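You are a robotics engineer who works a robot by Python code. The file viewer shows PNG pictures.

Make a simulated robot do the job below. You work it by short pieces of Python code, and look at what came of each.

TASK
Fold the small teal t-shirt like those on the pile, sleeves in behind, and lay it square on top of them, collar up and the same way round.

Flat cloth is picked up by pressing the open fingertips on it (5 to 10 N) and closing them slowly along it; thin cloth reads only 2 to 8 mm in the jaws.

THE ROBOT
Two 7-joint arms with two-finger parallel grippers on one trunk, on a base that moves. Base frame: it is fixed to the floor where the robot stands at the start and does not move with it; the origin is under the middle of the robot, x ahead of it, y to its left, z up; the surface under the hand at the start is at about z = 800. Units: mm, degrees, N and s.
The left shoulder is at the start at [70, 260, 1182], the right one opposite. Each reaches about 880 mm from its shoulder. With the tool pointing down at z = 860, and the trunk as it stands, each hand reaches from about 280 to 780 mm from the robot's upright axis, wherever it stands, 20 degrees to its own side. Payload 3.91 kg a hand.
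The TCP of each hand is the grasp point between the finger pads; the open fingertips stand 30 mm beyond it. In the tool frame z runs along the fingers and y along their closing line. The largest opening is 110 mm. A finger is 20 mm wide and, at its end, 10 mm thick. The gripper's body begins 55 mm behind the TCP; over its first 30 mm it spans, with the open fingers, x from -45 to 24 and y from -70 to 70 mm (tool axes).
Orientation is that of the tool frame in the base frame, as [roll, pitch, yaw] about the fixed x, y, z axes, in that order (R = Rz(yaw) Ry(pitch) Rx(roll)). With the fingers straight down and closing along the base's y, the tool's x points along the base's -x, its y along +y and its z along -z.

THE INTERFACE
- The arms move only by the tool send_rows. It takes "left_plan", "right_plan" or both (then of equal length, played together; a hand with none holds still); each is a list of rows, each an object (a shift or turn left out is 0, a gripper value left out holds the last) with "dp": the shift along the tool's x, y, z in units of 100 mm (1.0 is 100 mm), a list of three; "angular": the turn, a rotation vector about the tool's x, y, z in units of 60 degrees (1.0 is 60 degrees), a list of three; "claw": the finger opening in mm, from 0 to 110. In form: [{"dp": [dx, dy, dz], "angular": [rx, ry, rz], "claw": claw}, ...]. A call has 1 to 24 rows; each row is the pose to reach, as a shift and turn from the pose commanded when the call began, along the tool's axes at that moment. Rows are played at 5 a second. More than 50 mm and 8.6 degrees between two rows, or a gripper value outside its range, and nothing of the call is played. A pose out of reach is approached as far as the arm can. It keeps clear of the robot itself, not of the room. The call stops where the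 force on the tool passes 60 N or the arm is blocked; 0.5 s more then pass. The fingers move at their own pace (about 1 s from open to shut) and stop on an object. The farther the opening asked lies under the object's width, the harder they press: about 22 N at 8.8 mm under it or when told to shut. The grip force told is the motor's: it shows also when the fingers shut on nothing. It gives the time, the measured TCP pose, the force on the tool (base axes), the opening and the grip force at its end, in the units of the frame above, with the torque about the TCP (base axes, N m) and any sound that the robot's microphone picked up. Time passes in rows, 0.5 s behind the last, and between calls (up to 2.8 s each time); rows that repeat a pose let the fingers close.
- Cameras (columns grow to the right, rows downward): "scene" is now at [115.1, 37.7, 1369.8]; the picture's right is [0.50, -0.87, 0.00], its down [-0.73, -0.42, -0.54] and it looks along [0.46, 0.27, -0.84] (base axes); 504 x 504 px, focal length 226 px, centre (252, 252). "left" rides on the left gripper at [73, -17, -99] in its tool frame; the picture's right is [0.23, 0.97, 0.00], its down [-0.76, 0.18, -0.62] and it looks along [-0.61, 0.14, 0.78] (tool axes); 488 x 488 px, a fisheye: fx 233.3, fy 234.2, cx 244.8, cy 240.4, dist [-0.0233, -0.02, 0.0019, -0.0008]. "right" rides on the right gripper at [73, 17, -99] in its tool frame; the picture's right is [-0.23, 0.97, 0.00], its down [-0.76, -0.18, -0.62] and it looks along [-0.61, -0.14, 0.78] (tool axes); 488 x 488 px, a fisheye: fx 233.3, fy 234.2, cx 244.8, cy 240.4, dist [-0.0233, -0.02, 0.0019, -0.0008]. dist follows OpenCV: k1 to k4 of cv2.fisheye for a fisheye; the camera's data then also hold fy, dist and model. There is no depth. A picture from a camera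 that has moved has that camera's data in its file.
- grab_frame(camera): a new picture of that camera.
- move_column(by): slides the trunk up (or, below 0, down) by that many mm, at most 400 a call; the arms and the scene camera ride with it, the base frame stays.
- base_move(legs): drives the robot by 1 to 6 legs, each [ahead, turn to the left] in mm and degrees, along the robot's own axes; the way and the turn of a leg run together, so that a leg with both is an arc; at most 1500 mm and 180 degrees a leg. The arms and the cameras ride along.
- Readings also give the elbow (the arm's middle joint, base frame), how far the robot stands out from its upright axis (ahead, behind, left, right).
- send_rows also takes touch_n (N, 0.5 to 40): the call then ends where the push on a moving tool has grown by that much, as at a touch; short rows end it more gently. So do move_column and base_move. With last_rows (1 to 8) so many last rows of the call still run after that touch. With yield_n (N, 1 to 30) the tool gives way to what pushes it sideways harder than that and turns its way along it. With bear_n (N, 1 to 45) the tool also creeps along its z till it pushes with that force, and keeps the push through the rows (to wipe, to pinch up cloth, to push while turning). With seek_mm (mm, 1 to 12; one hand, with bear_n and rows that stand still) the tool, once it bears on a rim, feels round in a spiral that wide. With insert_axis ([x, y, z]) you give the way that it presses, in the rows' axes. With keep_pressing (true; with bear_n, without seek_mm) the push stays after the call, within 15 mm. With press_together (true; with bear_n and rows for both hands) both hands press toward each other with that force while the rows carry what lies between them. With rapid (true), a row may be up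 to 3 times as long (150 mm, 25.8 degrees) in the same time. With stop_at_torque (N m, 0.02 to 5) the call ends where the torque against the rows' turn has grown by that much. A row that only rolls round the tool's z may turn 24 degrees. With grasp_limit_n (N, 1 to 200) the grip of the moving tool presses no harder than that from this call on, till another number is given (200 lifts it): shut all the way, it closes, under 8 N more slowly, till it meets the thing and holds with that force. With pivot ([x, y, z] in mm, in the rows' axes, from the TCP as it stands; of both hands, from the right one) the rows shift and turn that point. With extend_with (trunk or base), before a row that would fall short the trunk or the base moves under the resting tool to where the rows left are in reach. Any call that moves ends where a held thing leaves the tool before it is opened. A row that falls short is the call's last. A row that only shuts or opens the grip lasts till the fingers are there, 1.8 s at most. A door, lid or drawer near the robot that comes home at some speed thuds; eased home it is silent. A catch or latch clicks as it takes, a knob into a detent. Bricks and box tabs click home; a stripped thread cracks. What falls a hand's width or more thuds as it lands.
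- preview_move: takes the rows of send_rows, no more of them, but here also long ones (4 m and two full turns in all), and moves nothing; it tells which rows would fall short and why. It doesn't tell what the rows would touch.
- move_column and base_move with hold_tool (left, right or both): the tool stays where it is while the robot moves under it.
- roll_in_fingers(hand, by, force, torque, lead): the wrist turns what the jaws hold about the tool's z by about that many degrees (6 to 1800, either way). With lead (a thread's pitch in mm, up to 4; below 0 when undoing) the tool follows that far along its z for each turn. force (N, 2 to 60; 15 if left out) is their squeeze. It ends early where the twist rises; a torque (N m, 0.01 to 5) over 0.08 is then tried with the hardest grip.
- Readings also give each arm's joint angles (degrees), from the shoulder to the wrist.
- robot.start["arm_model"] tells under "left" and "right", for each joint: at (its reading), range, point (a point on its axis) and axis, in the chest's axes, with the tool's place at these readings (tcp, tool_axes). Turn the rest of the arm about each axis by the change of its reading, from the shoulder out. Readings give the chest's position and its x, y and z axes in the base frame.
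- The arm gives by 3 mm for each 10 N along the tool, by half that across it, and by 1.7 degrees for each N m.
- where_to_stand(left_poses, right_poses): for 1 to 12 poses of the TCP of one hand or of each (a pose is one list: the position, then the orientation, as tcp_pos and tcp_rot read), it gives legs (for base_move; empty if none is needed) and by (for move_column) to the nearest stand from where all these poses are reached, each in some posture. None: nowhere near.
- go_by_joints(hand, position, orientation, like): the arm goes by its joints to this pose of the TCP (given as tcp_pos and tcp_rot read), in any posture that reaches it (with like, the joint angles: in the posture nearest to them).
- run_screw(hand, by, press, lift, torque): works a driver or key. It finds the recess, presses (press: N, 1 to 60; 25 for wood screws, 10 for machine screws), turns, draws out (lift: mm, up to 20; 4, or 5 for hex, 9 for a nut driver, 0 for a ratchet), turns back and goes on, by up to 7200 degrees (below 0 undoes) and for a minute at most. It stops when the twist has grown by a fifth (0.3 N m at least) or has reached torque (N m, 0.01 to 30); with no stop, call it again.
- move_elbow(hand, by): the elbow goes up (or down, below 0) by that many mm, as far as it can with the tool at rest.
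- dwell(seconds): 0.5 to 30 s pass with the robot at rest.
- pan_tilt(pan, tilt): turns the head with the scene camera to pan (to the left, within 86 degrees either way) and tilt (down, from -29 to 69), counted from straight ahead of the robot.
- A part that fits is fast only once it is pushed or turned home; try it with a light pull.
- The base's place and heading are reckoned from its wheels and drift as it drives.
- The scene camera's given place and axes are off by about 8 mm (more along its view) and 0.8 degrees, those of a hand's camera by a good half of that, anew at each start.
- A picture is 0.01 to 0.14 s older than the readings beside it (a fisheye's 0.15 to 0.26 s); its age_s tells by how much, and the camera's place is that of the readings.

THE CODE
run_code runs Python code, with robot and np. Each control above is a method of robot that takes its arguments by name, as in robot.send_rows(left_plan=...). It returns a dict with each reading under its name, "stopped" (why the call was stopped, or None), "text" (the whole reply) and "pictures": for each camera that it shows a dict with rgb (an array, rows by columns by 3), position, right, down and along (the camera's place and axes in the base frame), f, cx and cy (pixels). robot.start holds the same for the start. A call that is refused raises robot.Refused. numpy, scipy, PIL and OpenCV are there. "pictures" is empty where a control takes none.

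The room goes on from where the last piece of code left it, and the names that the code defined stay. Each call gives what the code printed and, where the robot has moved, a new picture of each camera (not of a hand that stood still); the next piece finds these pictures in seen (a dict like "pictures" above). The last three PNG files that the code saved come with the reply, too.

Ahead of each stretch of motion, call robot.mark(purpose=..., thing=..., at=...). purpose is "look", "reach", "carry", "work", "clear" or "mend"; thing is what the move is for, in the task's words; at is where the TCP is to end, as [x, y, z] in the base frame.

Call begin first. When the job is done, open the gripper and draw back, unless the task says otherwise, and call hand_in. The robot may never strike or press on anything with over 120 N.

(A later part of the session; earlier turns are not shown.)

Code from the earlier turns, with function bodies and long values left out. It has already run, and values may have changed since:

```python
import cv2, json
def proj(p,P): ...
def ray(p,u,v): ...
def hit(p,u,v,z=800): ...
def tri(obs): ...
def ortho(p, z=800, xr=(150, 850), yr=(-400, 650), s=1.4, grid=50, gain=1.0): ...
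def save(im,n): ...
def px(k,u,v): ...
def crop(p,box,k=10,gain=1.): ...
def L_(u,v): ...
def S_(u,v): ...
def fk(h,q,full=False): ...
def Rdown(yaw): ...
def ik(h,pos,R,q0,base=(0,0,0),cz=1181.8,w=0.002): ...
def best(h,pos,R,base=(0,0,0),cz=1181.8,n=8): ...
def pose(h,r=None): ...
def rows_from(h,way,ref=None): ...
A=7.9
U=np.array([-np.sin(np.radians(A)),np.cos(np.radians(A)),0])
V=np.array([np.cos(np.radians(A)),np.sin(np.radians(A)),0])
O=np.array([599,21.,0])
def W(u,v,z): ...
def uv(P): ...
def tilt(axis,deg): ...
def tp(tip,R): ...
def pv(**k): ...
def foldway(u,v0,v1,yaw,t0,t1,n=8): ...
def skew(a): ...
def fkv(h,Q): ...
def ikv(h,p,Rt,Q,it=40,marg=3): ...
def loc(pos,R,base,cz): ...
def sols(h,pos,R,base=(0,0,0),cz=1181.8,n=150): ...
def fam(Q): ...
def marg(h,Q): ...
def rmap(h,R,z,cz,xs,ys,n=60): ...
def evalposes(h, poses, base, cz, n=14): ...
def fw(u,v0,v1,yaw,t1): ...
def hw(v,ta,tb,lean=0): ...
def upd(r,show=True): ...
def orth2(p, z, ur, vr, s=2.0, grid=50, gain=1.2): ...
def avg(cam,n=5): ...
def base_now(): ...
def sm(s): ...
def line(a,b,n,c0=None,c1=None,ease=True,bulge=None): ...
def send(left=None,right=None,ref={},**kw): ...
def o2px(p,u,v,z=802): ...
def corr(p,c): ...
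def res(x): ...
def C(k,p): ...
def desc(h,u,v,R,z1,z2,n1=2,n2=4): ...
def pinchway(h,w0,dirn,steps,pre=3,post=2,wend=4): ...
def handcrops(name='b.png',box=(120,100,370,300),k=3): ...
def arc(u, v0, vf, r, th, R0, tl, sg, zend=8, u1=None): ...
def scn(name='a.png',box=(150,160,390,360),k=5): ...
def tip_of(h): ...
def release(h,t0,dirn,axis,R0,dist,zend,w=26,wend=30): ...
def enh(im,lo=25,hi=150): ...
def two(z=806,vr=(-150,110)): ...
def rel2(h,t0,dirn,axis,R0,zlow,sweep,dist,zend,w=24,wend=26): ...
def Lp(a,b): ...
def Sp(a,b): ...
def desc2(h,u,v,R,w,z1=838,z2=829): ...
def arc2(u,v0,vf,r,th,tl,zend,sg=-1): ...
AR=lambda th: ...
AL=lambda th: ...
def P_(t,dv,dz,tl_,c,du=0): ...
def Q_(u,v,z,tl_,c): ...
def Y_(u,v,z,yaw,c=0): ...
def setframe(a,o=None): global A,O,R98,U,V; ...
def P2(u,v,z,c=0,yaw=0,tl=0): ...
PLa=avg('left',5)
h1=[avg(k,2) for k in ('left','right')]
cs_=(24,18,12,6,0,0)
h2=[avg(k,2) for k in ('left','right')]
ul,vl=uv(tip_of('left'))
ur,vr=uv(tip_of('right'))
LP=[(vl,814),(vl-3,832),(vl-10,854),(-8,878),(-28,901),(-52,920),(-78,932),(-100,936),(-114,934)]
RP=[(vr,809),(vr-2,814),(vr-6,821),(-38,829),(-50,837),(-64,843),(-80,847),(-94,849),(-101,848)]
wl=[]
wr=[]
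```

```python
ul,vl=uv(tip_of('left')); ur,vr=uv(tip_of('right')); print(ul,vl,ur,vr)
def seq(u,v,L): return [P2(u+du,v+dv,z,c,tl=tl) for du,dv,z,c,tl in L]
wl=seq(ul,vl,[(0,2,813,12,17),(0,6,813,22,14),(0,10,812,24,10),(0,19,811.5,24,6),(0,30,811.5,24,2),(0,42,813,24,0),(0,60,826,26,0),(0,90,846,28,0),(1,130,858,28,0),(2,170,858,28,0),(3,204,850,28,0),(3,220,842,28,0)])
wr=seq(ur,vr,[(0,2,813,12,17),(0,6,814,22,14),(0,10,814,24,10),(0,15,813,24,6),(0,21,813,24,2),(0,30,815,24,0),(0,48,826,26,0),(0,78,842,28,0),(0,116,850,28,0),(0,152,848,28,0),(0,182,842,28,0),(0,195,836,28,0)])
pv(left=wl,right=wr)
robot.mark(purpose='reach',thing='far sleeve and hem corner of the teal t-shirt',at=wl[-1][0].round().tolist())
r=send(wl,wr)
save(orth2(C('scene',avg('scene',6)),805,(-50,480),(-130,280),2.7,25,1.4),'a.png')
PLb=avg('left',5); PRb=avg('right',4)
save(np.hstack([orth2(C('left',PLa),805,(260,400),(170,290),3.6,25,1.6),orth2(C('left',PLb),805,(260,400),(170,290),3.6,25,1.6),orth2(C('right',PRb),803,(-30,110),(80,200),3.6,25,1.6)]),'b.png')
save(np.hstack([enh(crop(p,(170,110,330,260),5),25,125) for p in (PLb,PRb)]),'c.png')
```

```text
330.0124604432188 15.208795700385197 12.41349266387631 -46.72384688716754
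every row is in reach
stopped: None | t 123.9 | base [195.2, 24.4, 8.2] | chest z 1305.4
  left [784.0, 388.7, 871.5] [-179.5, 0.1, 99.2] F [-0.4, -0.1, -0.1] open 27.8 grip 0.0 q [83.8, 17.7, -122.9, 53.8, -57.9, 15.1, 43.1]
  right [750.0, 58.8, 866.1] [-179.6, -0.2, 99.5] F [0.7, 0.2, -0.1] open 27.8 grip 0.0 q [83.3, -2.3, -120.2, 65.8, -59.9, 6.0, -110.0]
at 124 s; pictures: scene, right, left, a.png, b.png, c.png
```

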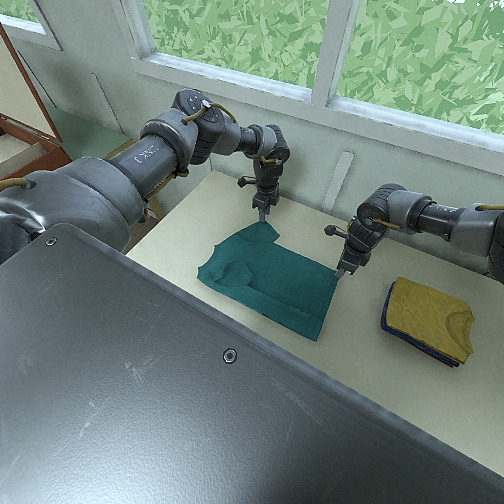

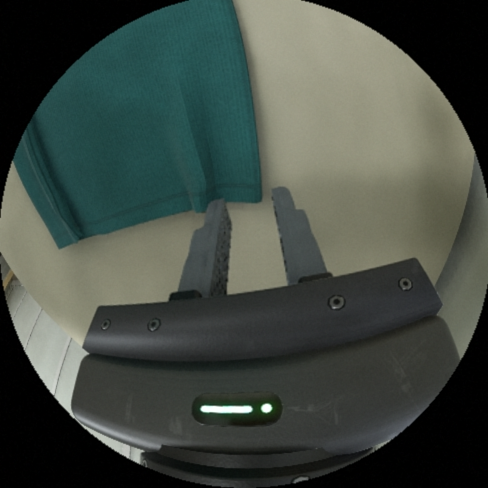

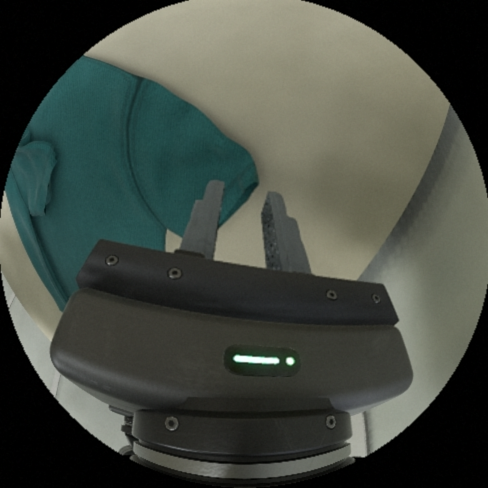

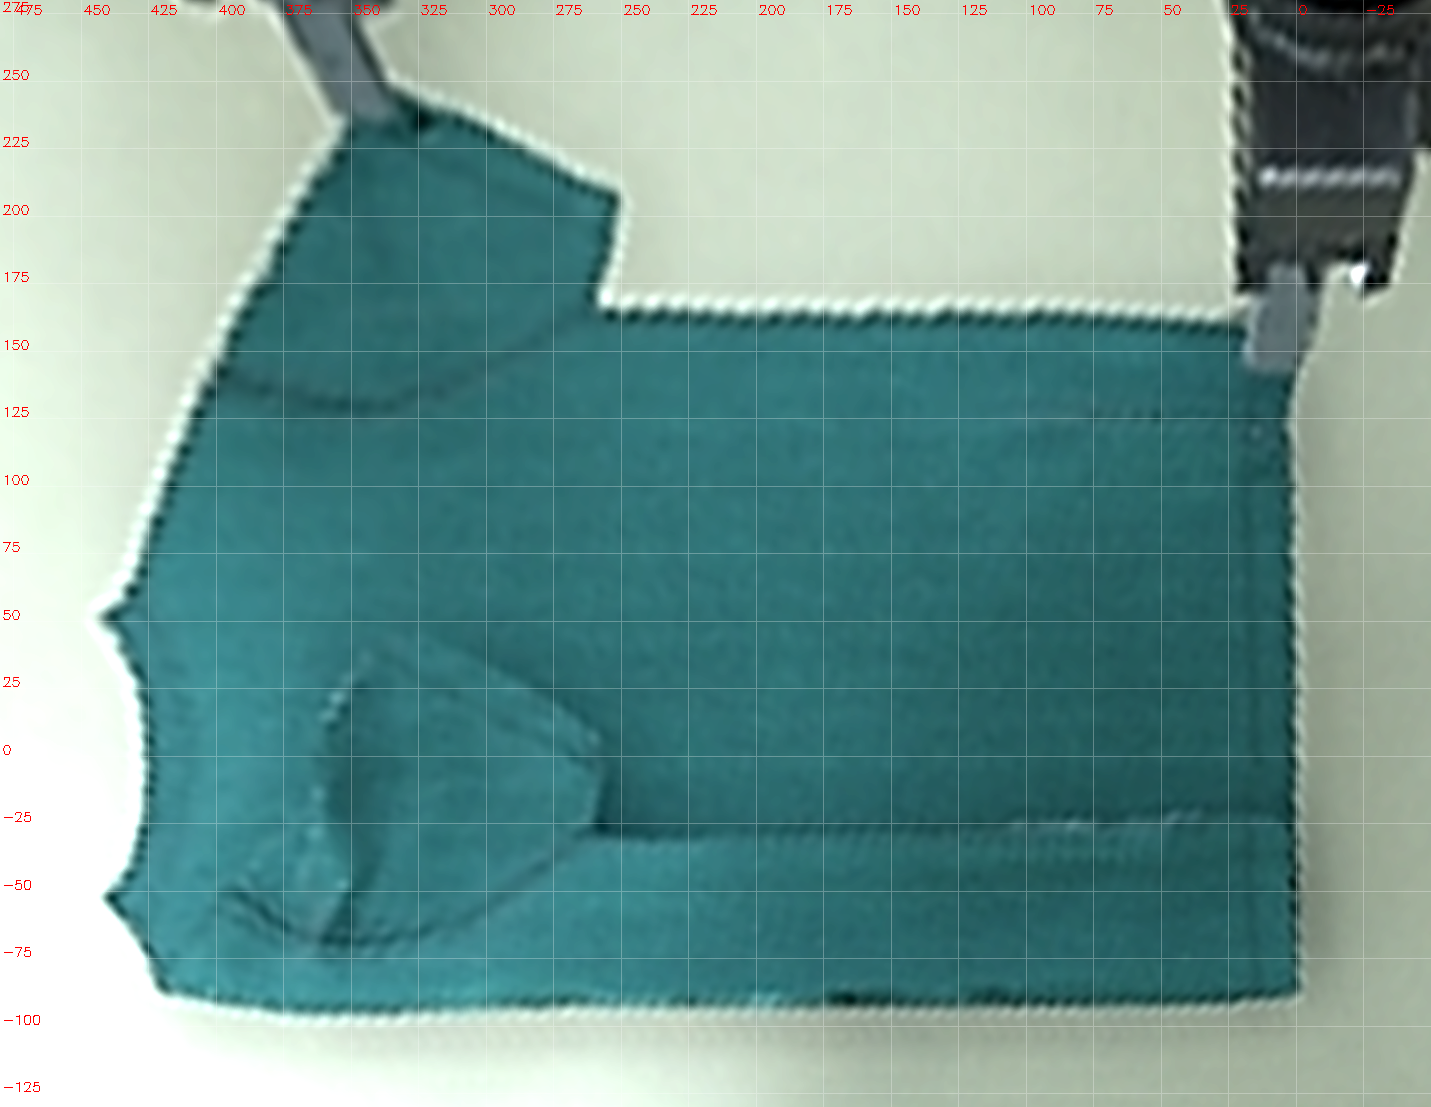

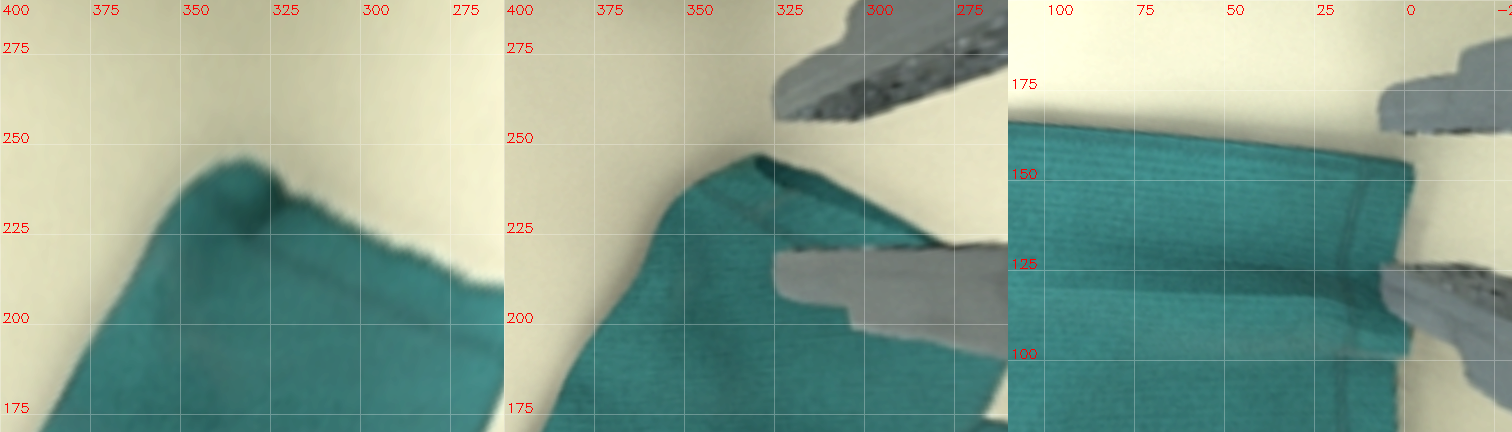

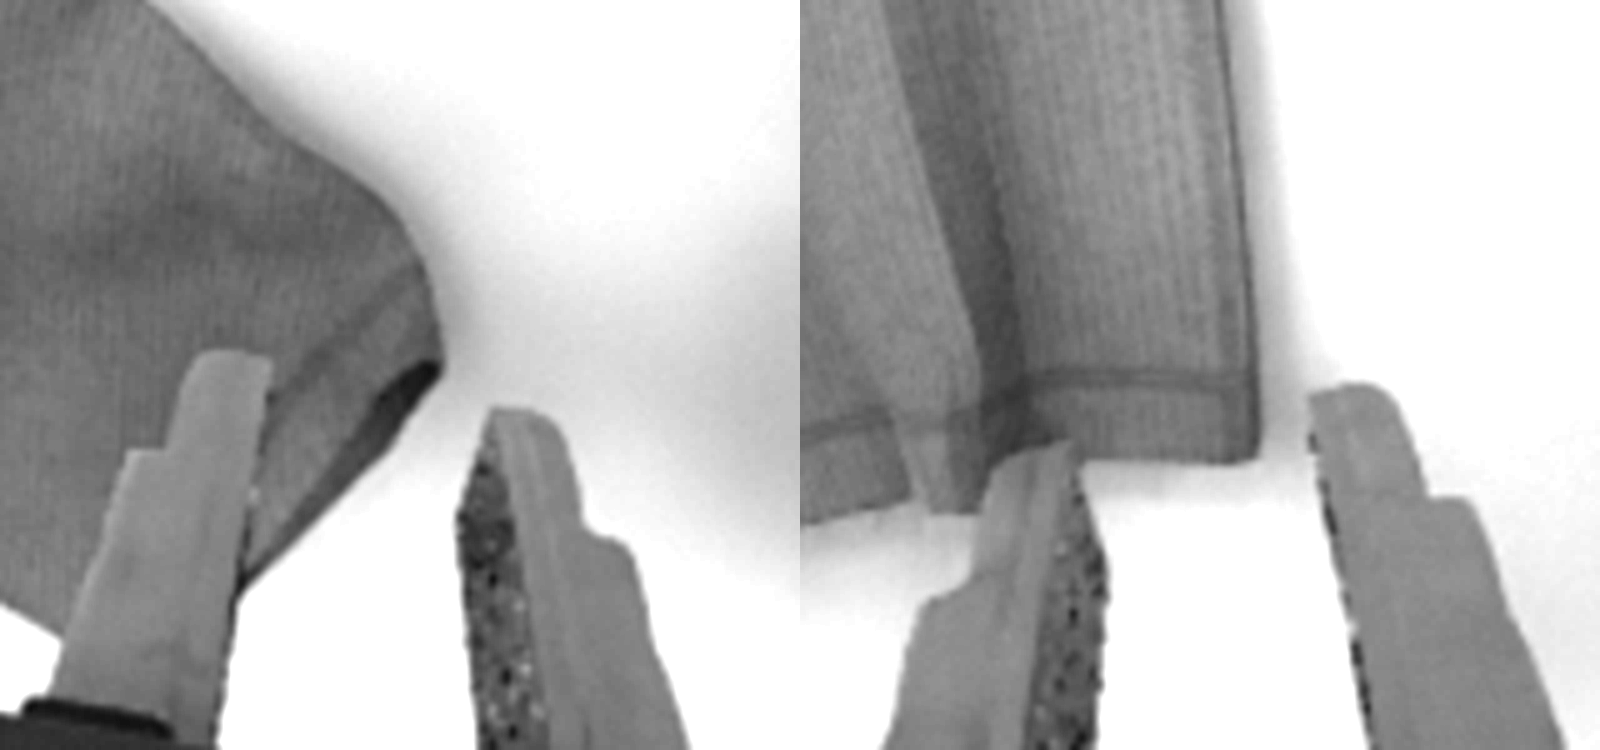

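```python
wl=[P2(329,234,826,34),P2(328,233,812,34),P2(328,233,804,34),P2(328,233,802,34)]
wr=[P2(12,146,822,31),P2(12,145,811,31),P2(12,145,804,31),P2(12,145,802,31)]
r=send(wl,wr)
h1=[avg(k,2) for k in ('left','right')]
robot.mark(purpose='work',thing='pinch the far sleeve and hem corner of the teal t-shirt',at=W(328,218,832).round().tolist())
r=send(pinchway('left',34,-V,[29,24,19,13,7,0],pre=2,post=1),pinchway('right',31,-V,[27,22,17,12,6,0],pre=2,post=1),bear_n=6)
h2=[avg(k,2) for k in ('left','right')]
save(np.vstack([np.hstack([enh(crop(p,(150,100,330,260),4),25,125) for p in hh]) for hh in (h1,h2)]),'a.png')
```

```text
stopped: None | t 125.1 | base [195.2, 24.4, 8.2] | chest z 1305.5
  left [783.3, 384.4, 832.4] [179.6, 0.1, 99.2] F [-0.2, 0.7, 3.2] open 33.8 grip 0.2 q [79.1, 15.6, -123.4, 48.6, -54.5, 14.2, 42.0]
  right [747.1, 57.5, 832.6] [179.8, 0.1, 99.0] F [0.5, -0.8, 3.6] open 30.7 grip 0.1 q [79.6, -3.5, -122.0, 62.0, -57.5, 4.4, -111.0]
stopped: None | t 127.1 | base [195.3, 24.4, 8.2] | chest z 1305.4
  left [769.0, 382.0, 832.2] [179.4, 0.2, 99.2] F [1.4, 0.5, 5.7] open 3.0 grip 17.7 q [79.6, 18.5, -121.7, 55.2, -54.5, 10.3, 44.1]
  right [733.9, 55.9, 832.4] [179.6, 0.1, 99.1] F [0.9, -0.5, 6.6] open 3.5 grip 22.1 q [79.7, -2.4, -121.3, 66.2, -57.7, 1.9, -108.8]
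at 127 s; pictures: scene, right, left, a.png
```

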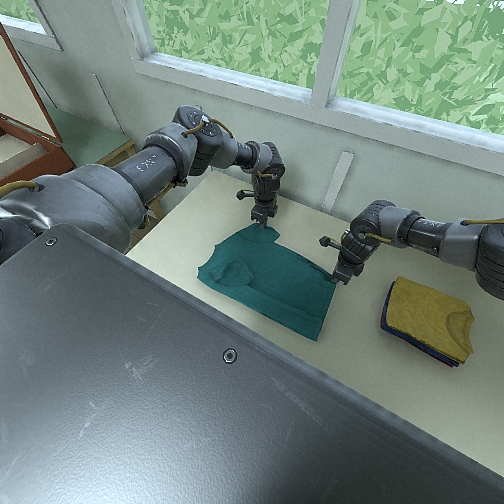

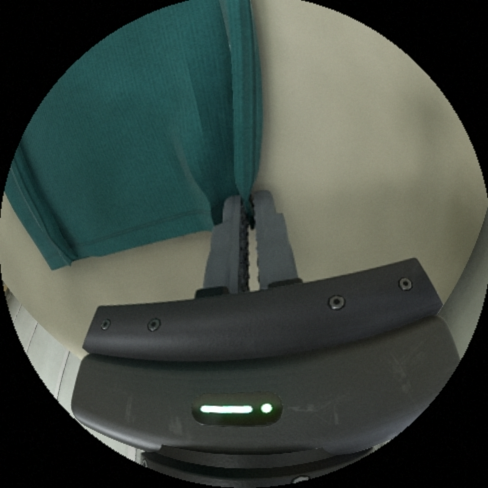

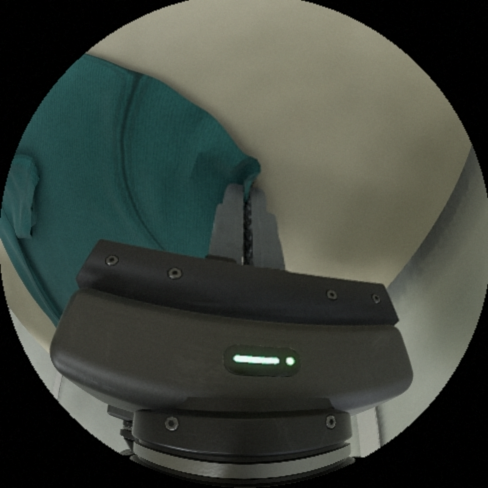

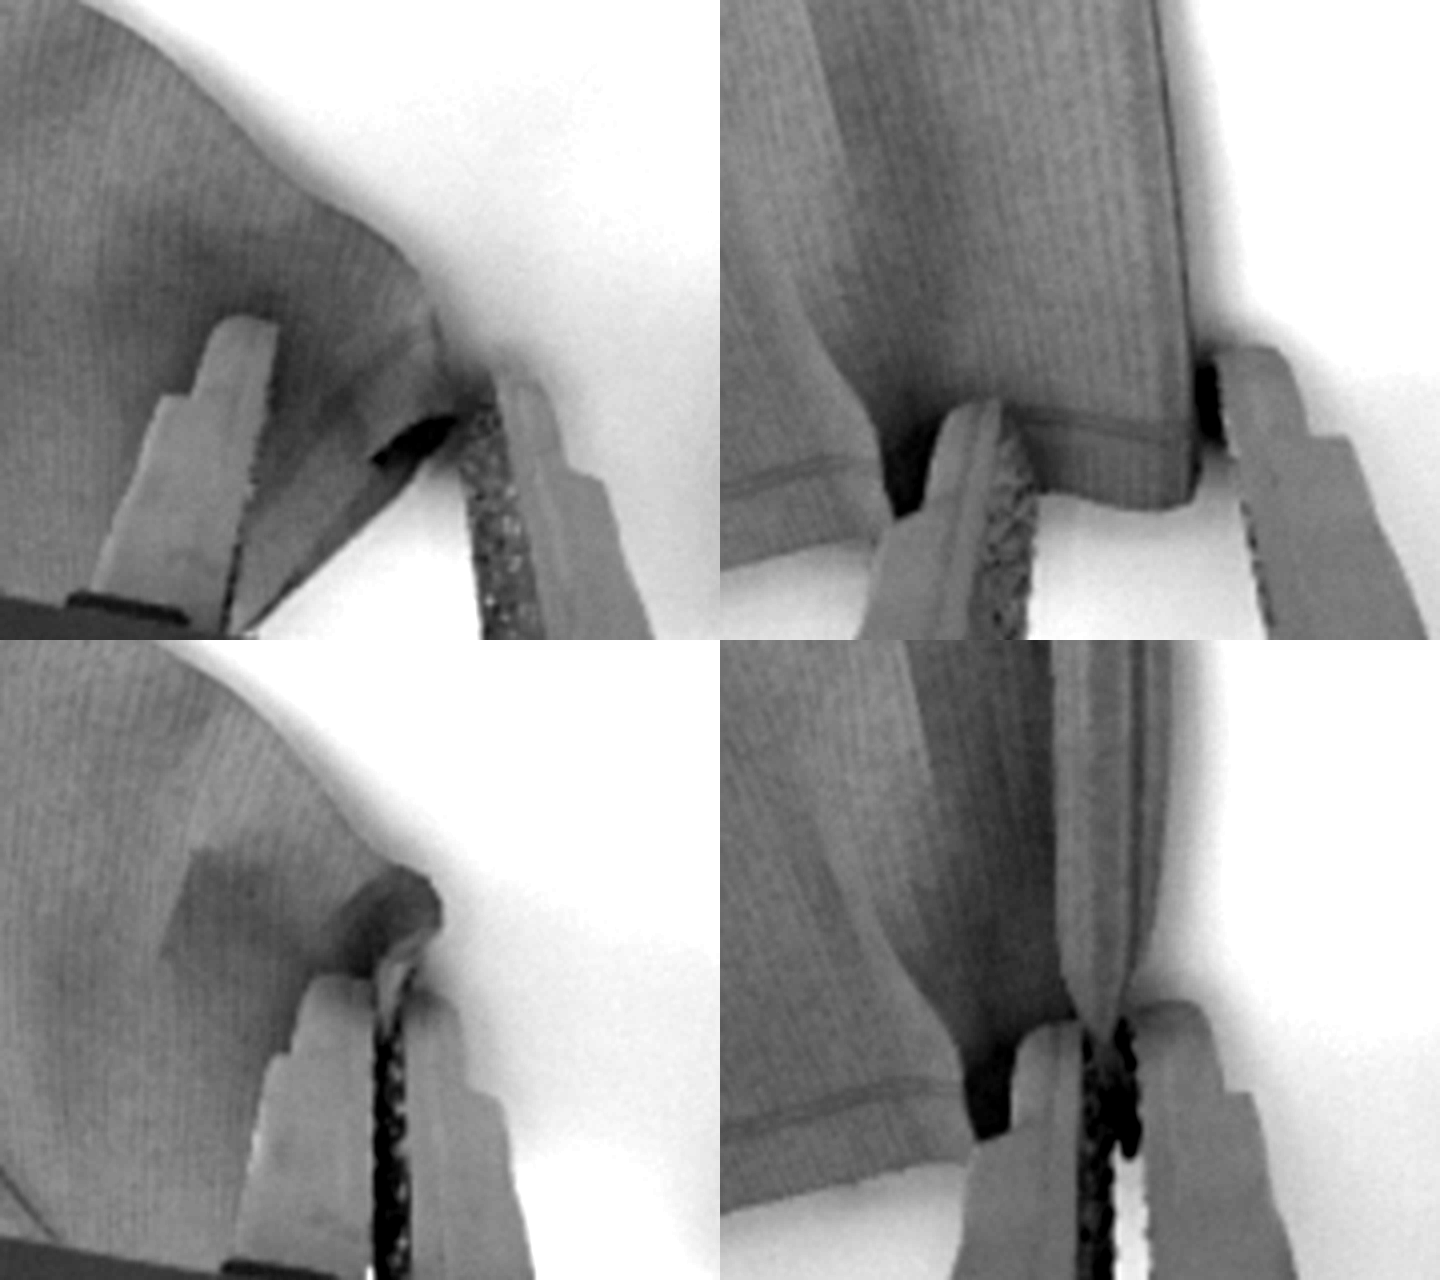

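```python
ul,vl=uv(tip_of('left')); ur,vr=uv(tip_of('right')); print(ul,vl,ur,vr)
def arc3(u0,u1,v0,vf,r,r_end,th,tl,zend):
    out=[]
    for t in th:
        a=np.radians(t); s=t/180; k=1-.08*np.sin(2*a)**2-.01*np.sin(a)**2
        rr=np.interp(t,[0,70,110,180],[abs(v0-vf),r,r,r_end])
        out.append(P2(u0+(u1-u0)*s,vf+rr*k*np.cos(a),803+zend*s*s+rr*k*np.sin(a),0,tl=-tl*sm(s)**1.5))
    return out
AL=lambda th:arc3(ul,ul+2,vl,99,123,118,th,20,17); AR=lambda th:arc3(ur,ur-2,vr,95,40,39,th,22,9)
th1=[5,14,24,35,46,57,68,79,90]; th2=[102,114,126,138,150,161,171,180]
robot.mark(purpose='work',thing='fold the far side and sleeve of the teal t-shirt in',at=AL([180])[0][0].round().tolist())
r=send(AL(th1),AR(th1))
if r['left_opening']>1.6 and r['right_opening']>1.6:
    r=send(AL(th2),AR(th2))
scn(box=(160,180,400,380)); two(z=808,vr=(-130,130))
save(orth2(C('scene',avg('scene',4)),807,(-50,480),(-130,160),2.7,25,1.4),'c.png')
```

```text
328.17280127610496 219.42935025741315 12.0836188883563 131.98699203212837
stopped: None | t 129.4 | base [195.2, 24.4, 8.2] | chest z 1302.9
  left [646.6, 363.0, 957.3] [173.5, 0.0, 99.4] F [-0.4, 0.4, 0.3] open 3.0 grip 17.3 q [94.0, 38.4, -114.6, 111.2, -66.2, -11.1, 72.1]
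  right [693.8, 48.4, 872.6] [172.6, 0.0, 99.1] F [0.2, 0.0, 0.3] open 3.4 grip 22.2 q [84.4, 2.5, -118.1, 89.3, -61.0, -12.6, -94.3]
stopped: None | t 131.5 | base [195.2, 24.4, 8.2] | chest z 1305.0
  left [524.2, 344.0, 847.5] [160.0, -0.3, 99.5] F [-0.4, 0.9, 1.1] open 3.0 grip 17.8 q [72.6, 41.1, -121.7, 127.2, -56.4, -55.5, 78.6]
  right [649.0, 39.4, 839.0] [157.9, -0.1, 99.4] F [0.3, -0.5, 0.0] open 3.4 grip 21.8 q [79.0, -0.1, -124.2, 100.9, -61.9, -38.9, -80.0]
at 132 s; pictures: scene, right, left, a.png, b.png, c.png
```

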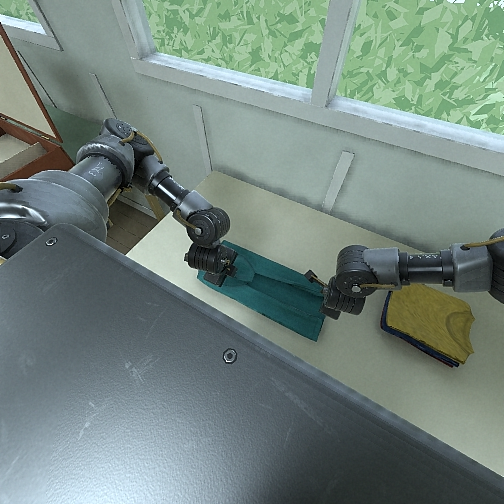

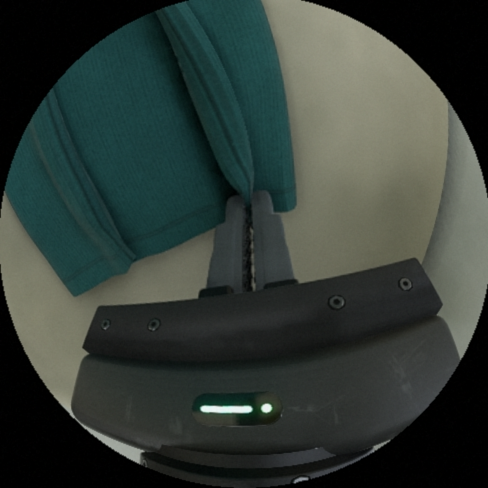

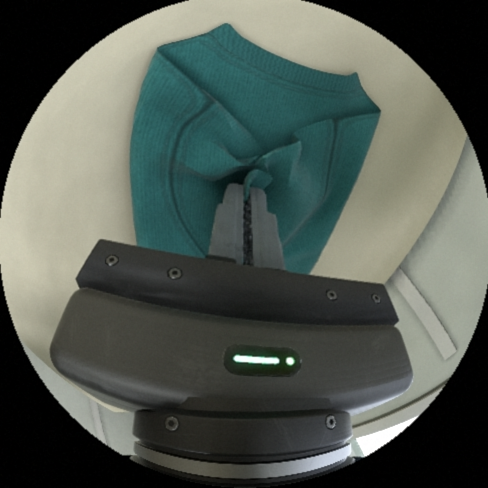

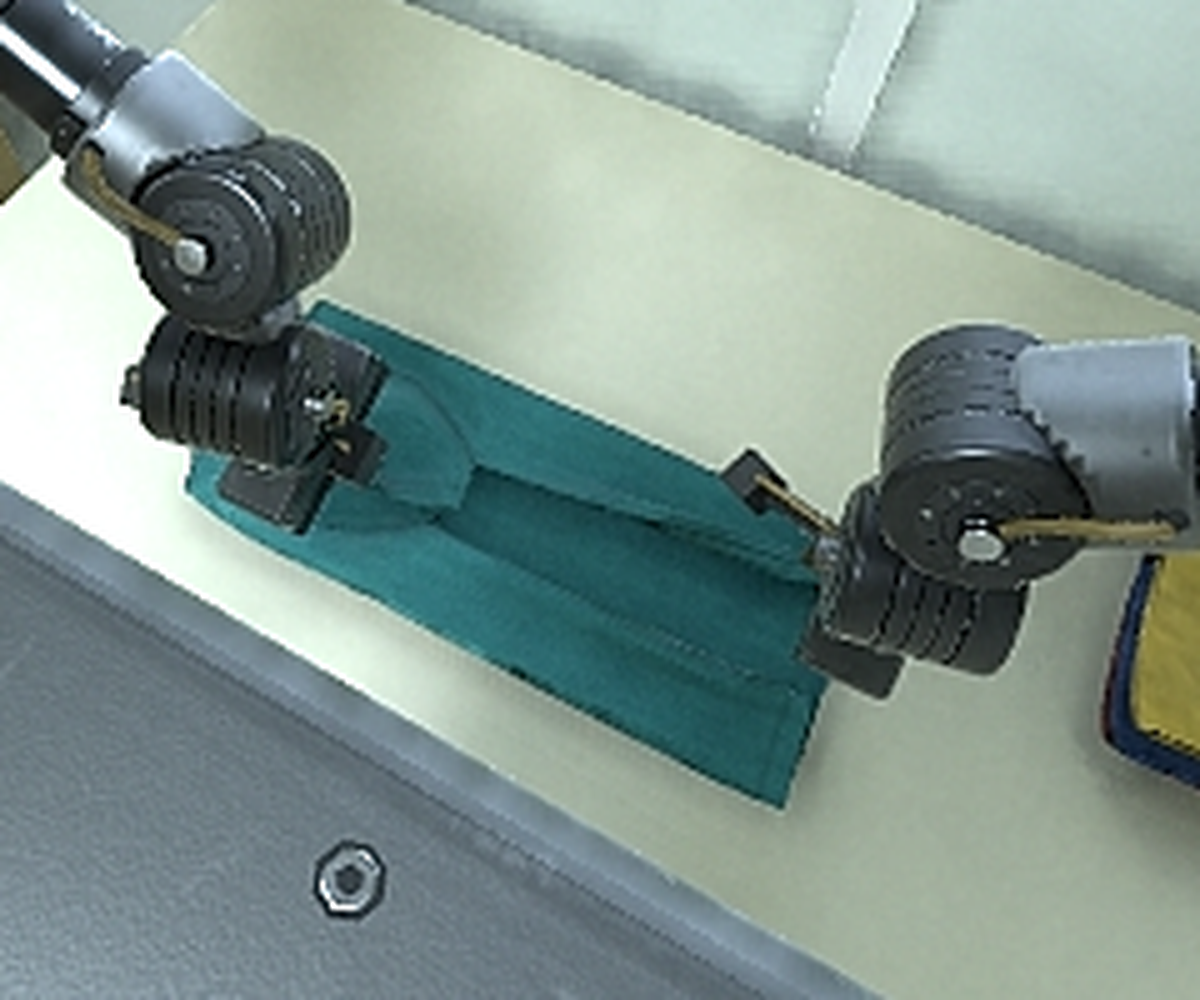

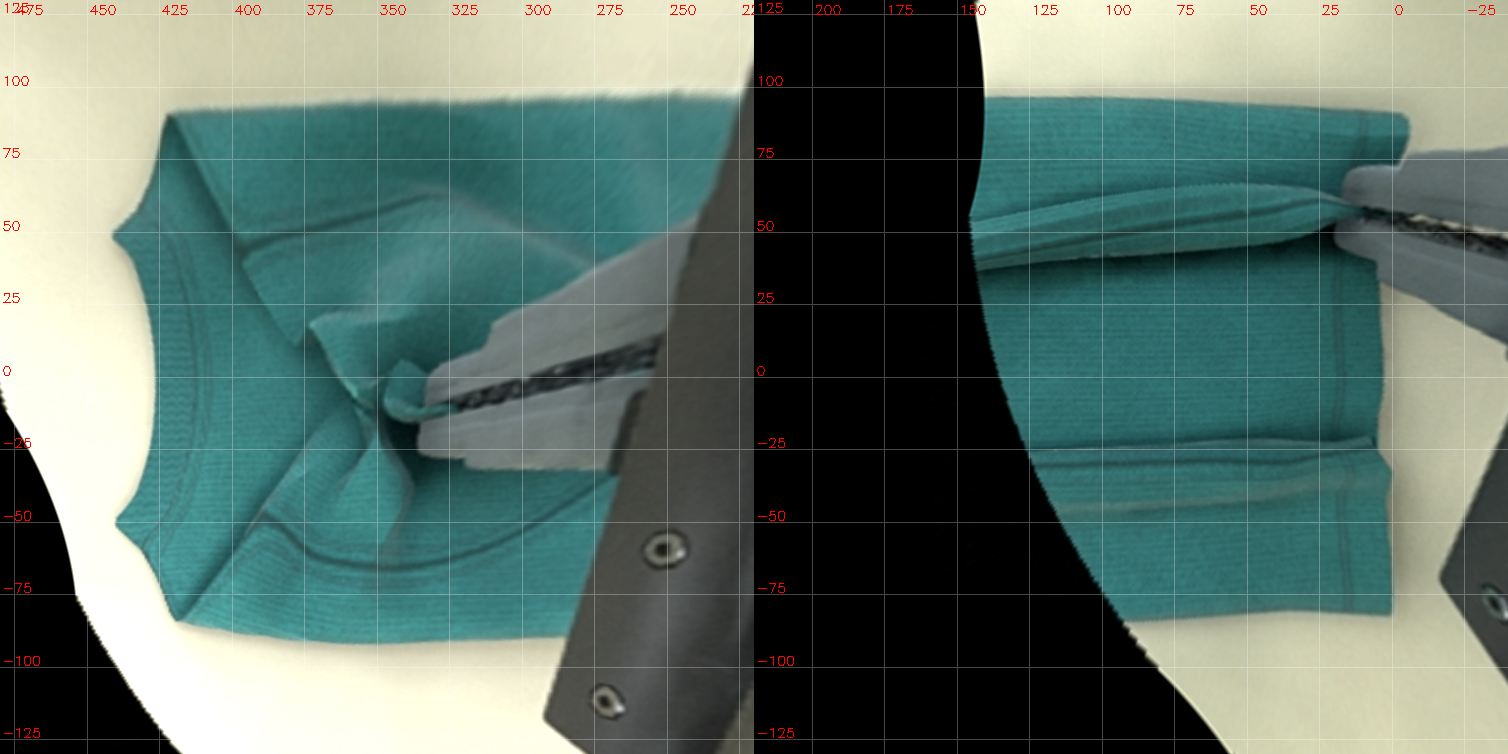

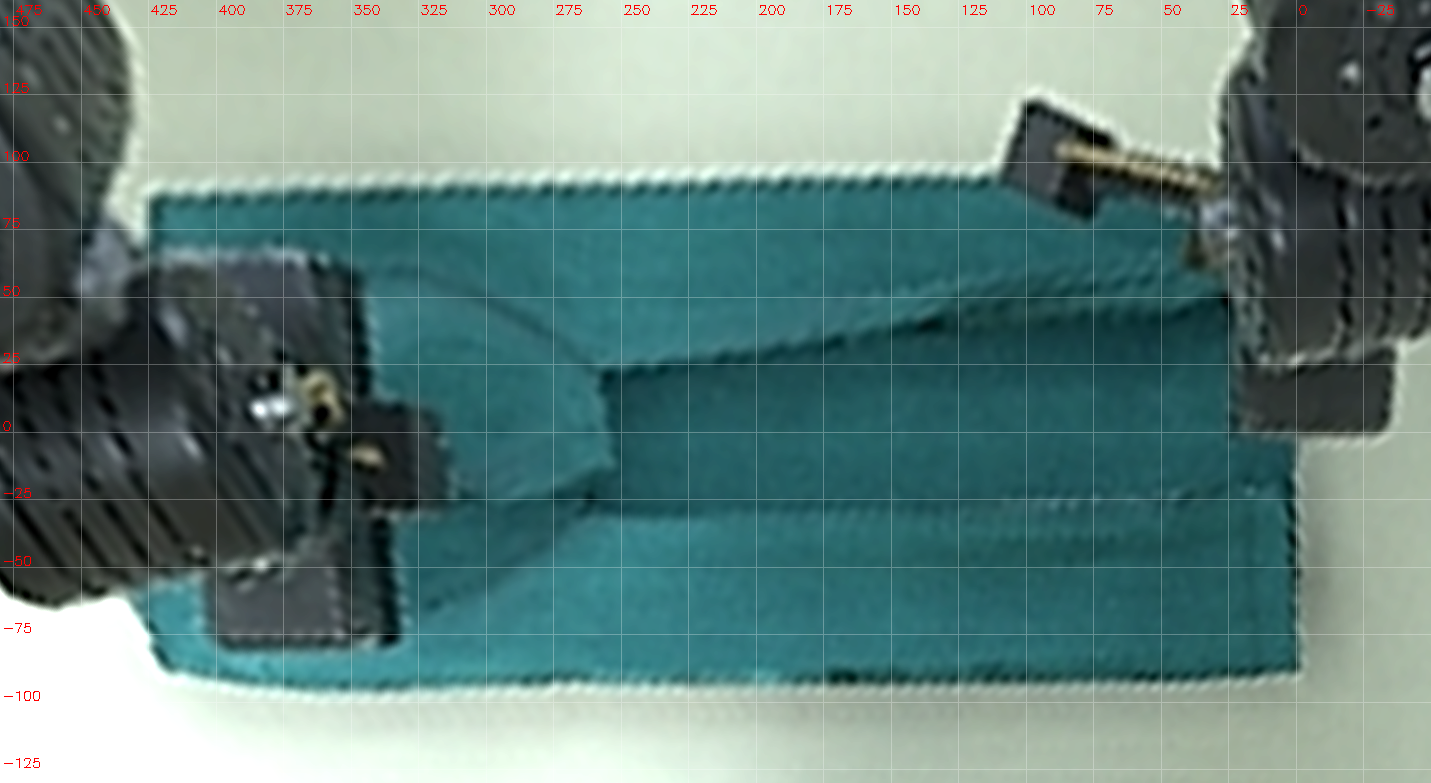

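```python
ul,vl=uv(tip_of('left')); ur,vr=uv(tip_of('right')); print(ul,vl,ur,vr)
wl=seq(ul,vl,[(0,0,822,10,-19),(0,-2,826,20,-15),(0,-6,828,26,-9),(0,-11,827,26,-3),(0,-20,827,26,0),(0,-30,829,26,0),(0,-38,842,26,0),(-6,-42,862,28,0),(-20,-44,880,30,0)])
wr=seq(ur,vr,[(0,-1,814,10,-20),(0,-4,816,20,-16),(0,-8,816,26,-10),(0,-14,815,26,-4),(0,-22,815,26,0),(0,-32,816,26,0),(0,-38,828,26,0),(0,-36,850,28,0),(0,-26,870,30,0)])
robot.mark(purpose='clear',thing='far side of the teal t-shirt',at=wl[-1][0].round().tolist())
r=send(wl,wr)
scn(box=(160,180,400,380)); two(z=809,vr=(-130,130))
PS=avg('scene',6); save(orth2(C('scene',PS),807,(-50,480),(-130,160),2.7,25,1.4),'c.png')
```

```text
330.5215825918414 -18.347818058015577 9.641965183222338 56.613850926120264
stopped: None | t 133.9 | base [195.2, 24.4, 8.2] | chest z 1305.0
  left [493.5, 318.8, 909.9] [179.7, 0.0, 99.2] F [0.0, 0.6, -0.1] open 30.1 grip 0.0 q [84.9, 36.5, -119.3, 133.8, -68.3, -25.3, 94.7]
  right [633.9, 36.6, 899.6] [-179.9, 0.2, 99.5] F [-0.1, 0.0, -0.2] open 29.6 grip 0.0 q [85.8, 4.1, -114.7, 100.0, -66.3, -8.2, -86.3]
at 134 s; pictures: scene, right, left, a.png, b.png, c.png
```

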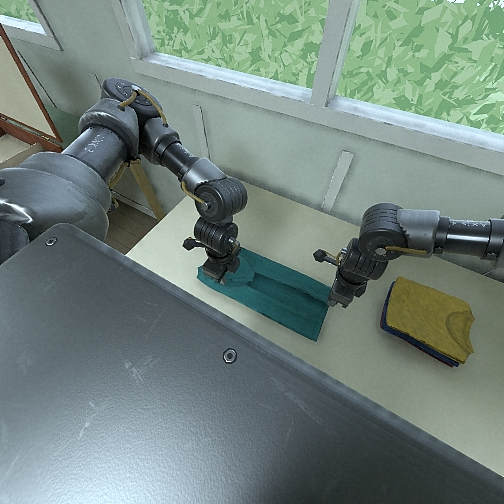

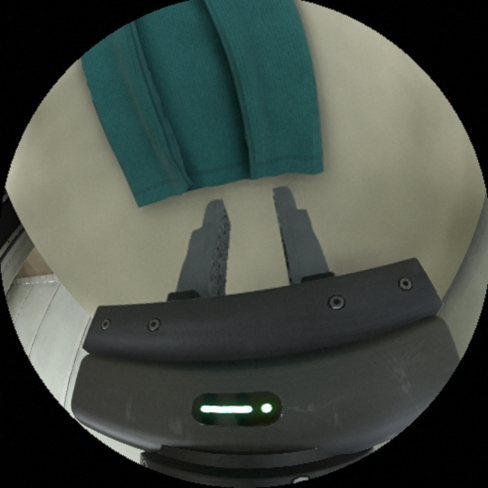

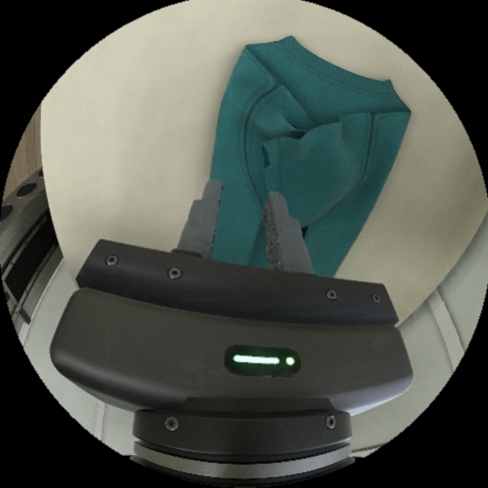

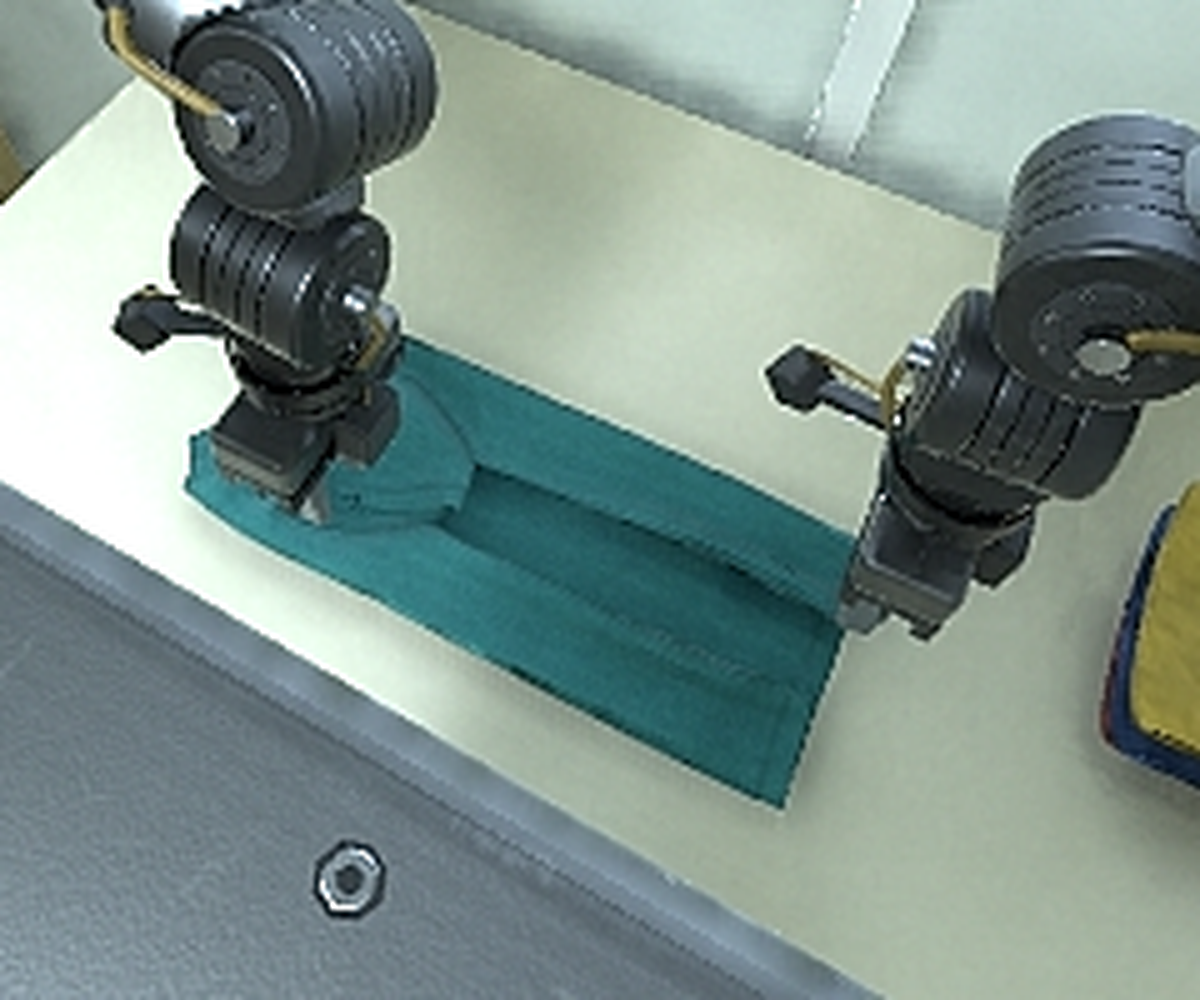

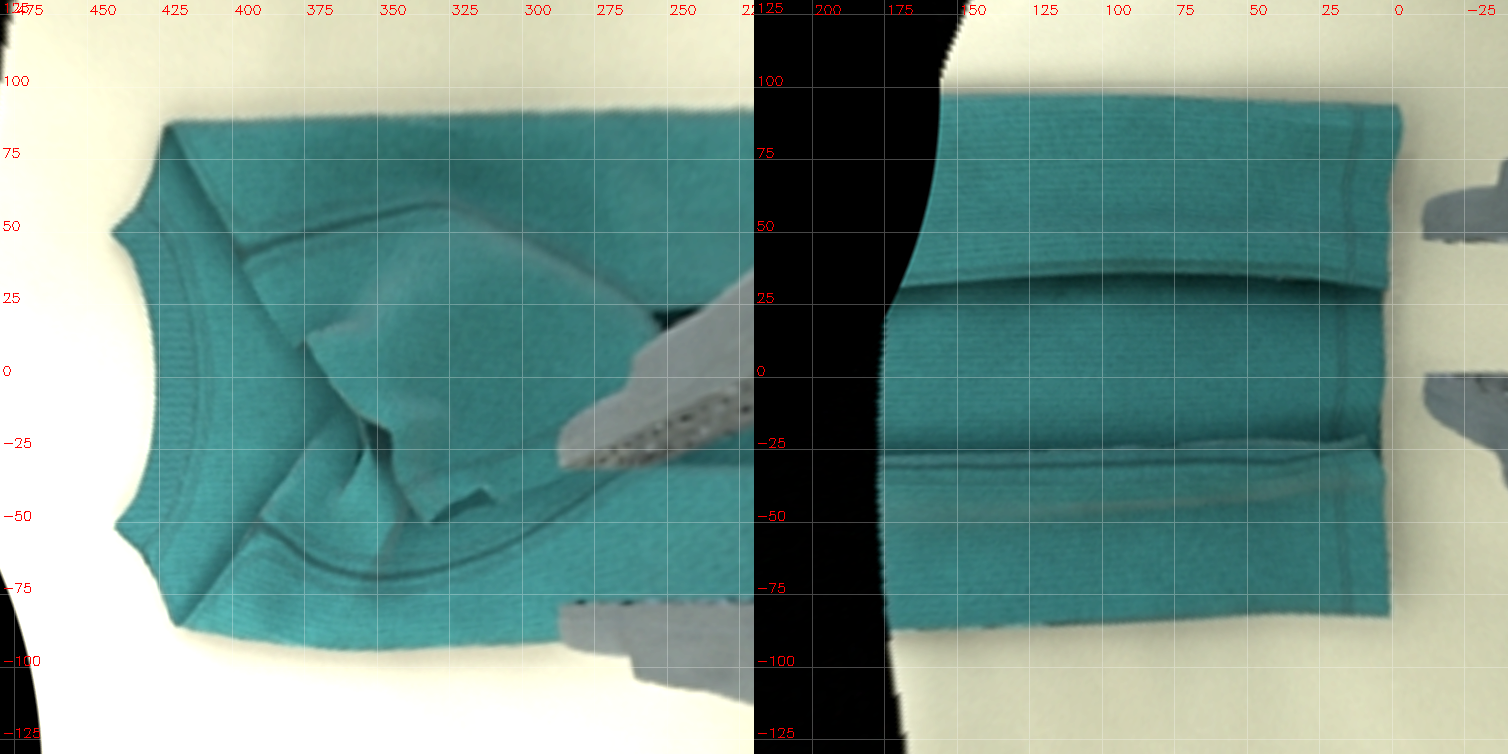

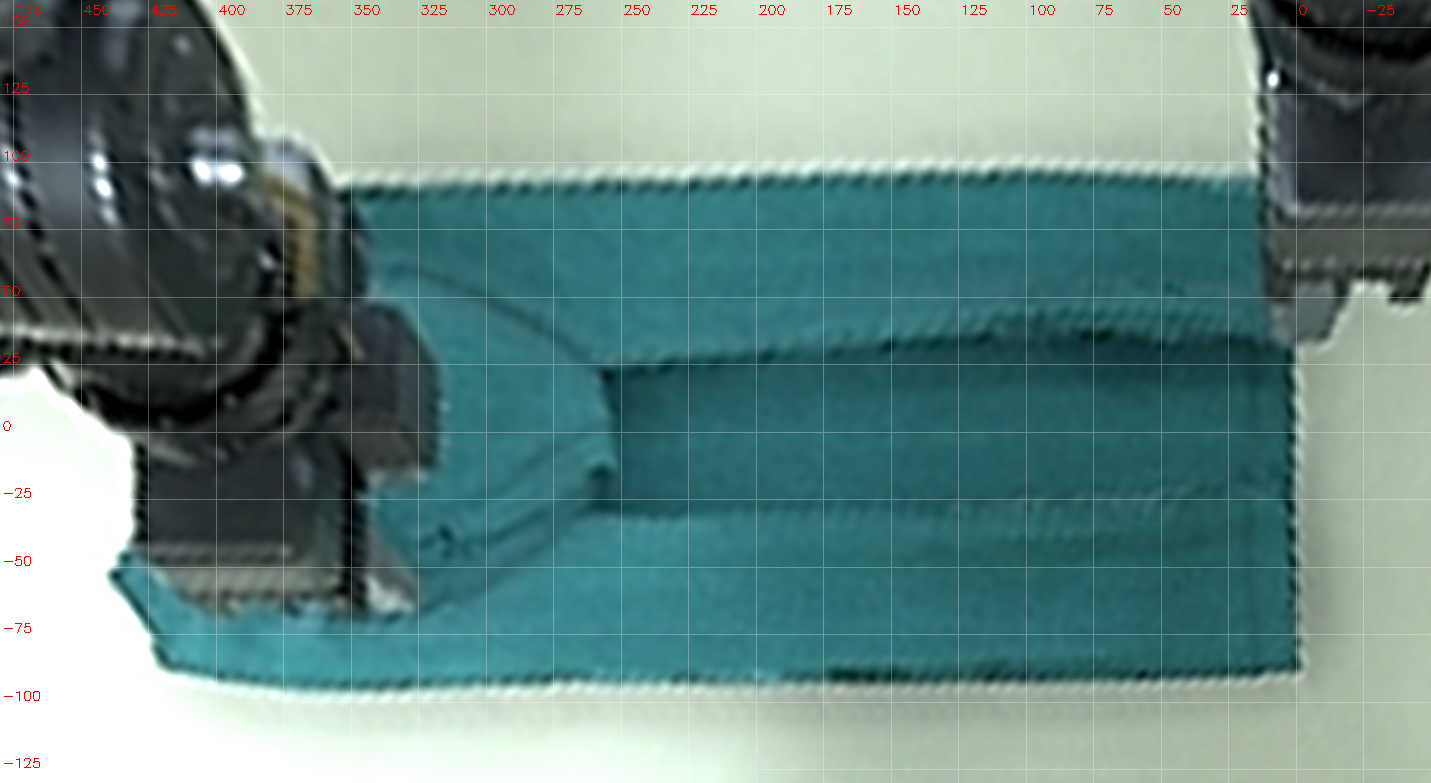

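```python
RA=Rdown(A)   # closing along the shirt's length, cameras on the far side
def P3(u,v,z,c=0,lean=0,tl=0,yaw=0):
    R=tilt(-V,tl)@tilt(U,lean)@Rdown(A+yaw); return (tp(W(u,v,z),R),R,c)
def half(v,lean,ths,tl):
    out=[]
    for t,tt in zip(ths,tl):
        a=np.radians(t); k=1-.12*np.sin(2*a)**2-.03*np.sin(a)**2
        out.append(P3(212-183*k*np.cos(a),v,805+20*(t/180)**2+183*k*np.sin(a),0,lean,tt)[:2])
    return out
ths=[0,30,60,75,90,105,120,150,180]
for tl in ([-5]*9,[-5,0,0,0,0,0,0,0,0]):
  print('tilt',tl)
  for b in [(195,24,8),(195,24,14),(195,24,22),(195,24,30),(195,24,38),(195,24,45)]:
    ml,ql=evalposes('left',half(-68,-10,ths,tl),b,1305,20); mr,qr=evalposes('right',half(76,5,ths,tl),b,1305,20)
    print(b,ml.round(0),mr.round(0),ql[[0,-1],6].round(0),qr[[0,-1],6].round(0))
```

```text
tilt [-5, -5, -5, -5, -5, -5, -5, -5, -5]
(195, 24, 8) [  6.   8.  12.   5. -10. -22. -22.  -3.  14.] [  25.   21.   14.    8.   -5.  -32.  -56. -128. -170.] [ 28. -12.] [-16. -47.]
(195, 24, 14) [ 3.  5. 10. 10.  4. -2. -2.  6. 18.] [  26.   27.   21.   16.    9.   -4.  -27. -105. -125.] [ 21. -14.] [ -9. -28.]
(195, 24, 22) [-12.  -3.   8.  12.  11.   8.   8.  12.  23.] [ 28.  26.  28.  25.  20.  13.   6. -57. -62.] [  6. -18.] [ -5. -44.]
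(195, 24, 30) [-27. -21.   4.   8.  14.  16.  16.  20.  23.] [ 29.  27.  27.  28.  27.  23.  18.   4. -40.] [ -9. -23.] [-2. 25.]
(195, 24, 38) [-41. -39. -12.   4.  10.  15.  20.  23.  25.] [31. 27. 26. 27. 28. 28. 28. 18.  4.] [-32. -29.] [0. 9.]
(195, 24, 45) [-10. -56. -29. -10.   6.  11.  16.  23.  25.] [29. 22. 22. 25. 25. 27. 27. 28. 19.] [-145.  -34.] [ 1. -0.]
tilt [-5, 0, 0, 0, 0, 0, 0, 0, 0]
(195, 24, 8) [  6.  11.   9.   3. -17. -27. -25.  -1.  14.] [  25.   17.    9.    3.  -20.  -46.  -70. -132. -187.] [ 28. -26.] [-16. -45.]
(195, 24, 14) [ 3.  8. 14.  8.  3. -6. -5.  6. 18.] [  26.   24.   17.   12.    4.  -19.  -41. -109. -141.] [ 21. -26.] [ -9. -44.]
(195, 24, 22) [-12.   5.  12.  14.   9.   7.   7.  12.  24.] [ 28.  25.  25.  21.  15.   8.  -6. -69. -90.] [  6. -28.] [ -5. -40.]
(195, 24, 30) [-27.  -5.   7.  12.  17.  14.  15.  20.  27.] [ 29.  25.  26.  24.  24.  18.  13. -12. -48.] [ -9. -31.] [-2. -1.]
(195, 24, 38) [-41. -23.   3.   8.  14.  20.  22.  26.  27.] [ 31.  24.  25.  25.  25.  25.  23.  13. -12.] [-32. -35.] [ 0. 22.]
(195, 24, 45) [-10. -40. -13.   3.  10.  16.  20.  27.  27.] [29. 23. 24. 23. 25. 24. 25. 23. 12.] [-145.  -39.] [1. 2.]
at 134 s; pictures: none, as the robot has not moved
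```

```python
ps=avg('scene',5); pr=avg('right',4); pl=avg('left',4)
save(cv2.resize(ps['rgb'],None,fx=2,fy=2,interpolation=cv2.INTER_CUBIC),'a.png')
save(orth2(C('scene',ps),805,(-460,520),(-200,320),1.4,50,1.2),'b.png')
save(np.hstack([cv2.resize(pl['rgb'],None,fx=1.5,fy=1.5),cv2.resize(pr['rgb'],None,fx=1.5,fy=1.5)]),'c.png')
print(O)
```

```text
[605.81572412  22.62703408   0.        ]
at 134 s; pictures: a.png, b.png, c.png
```

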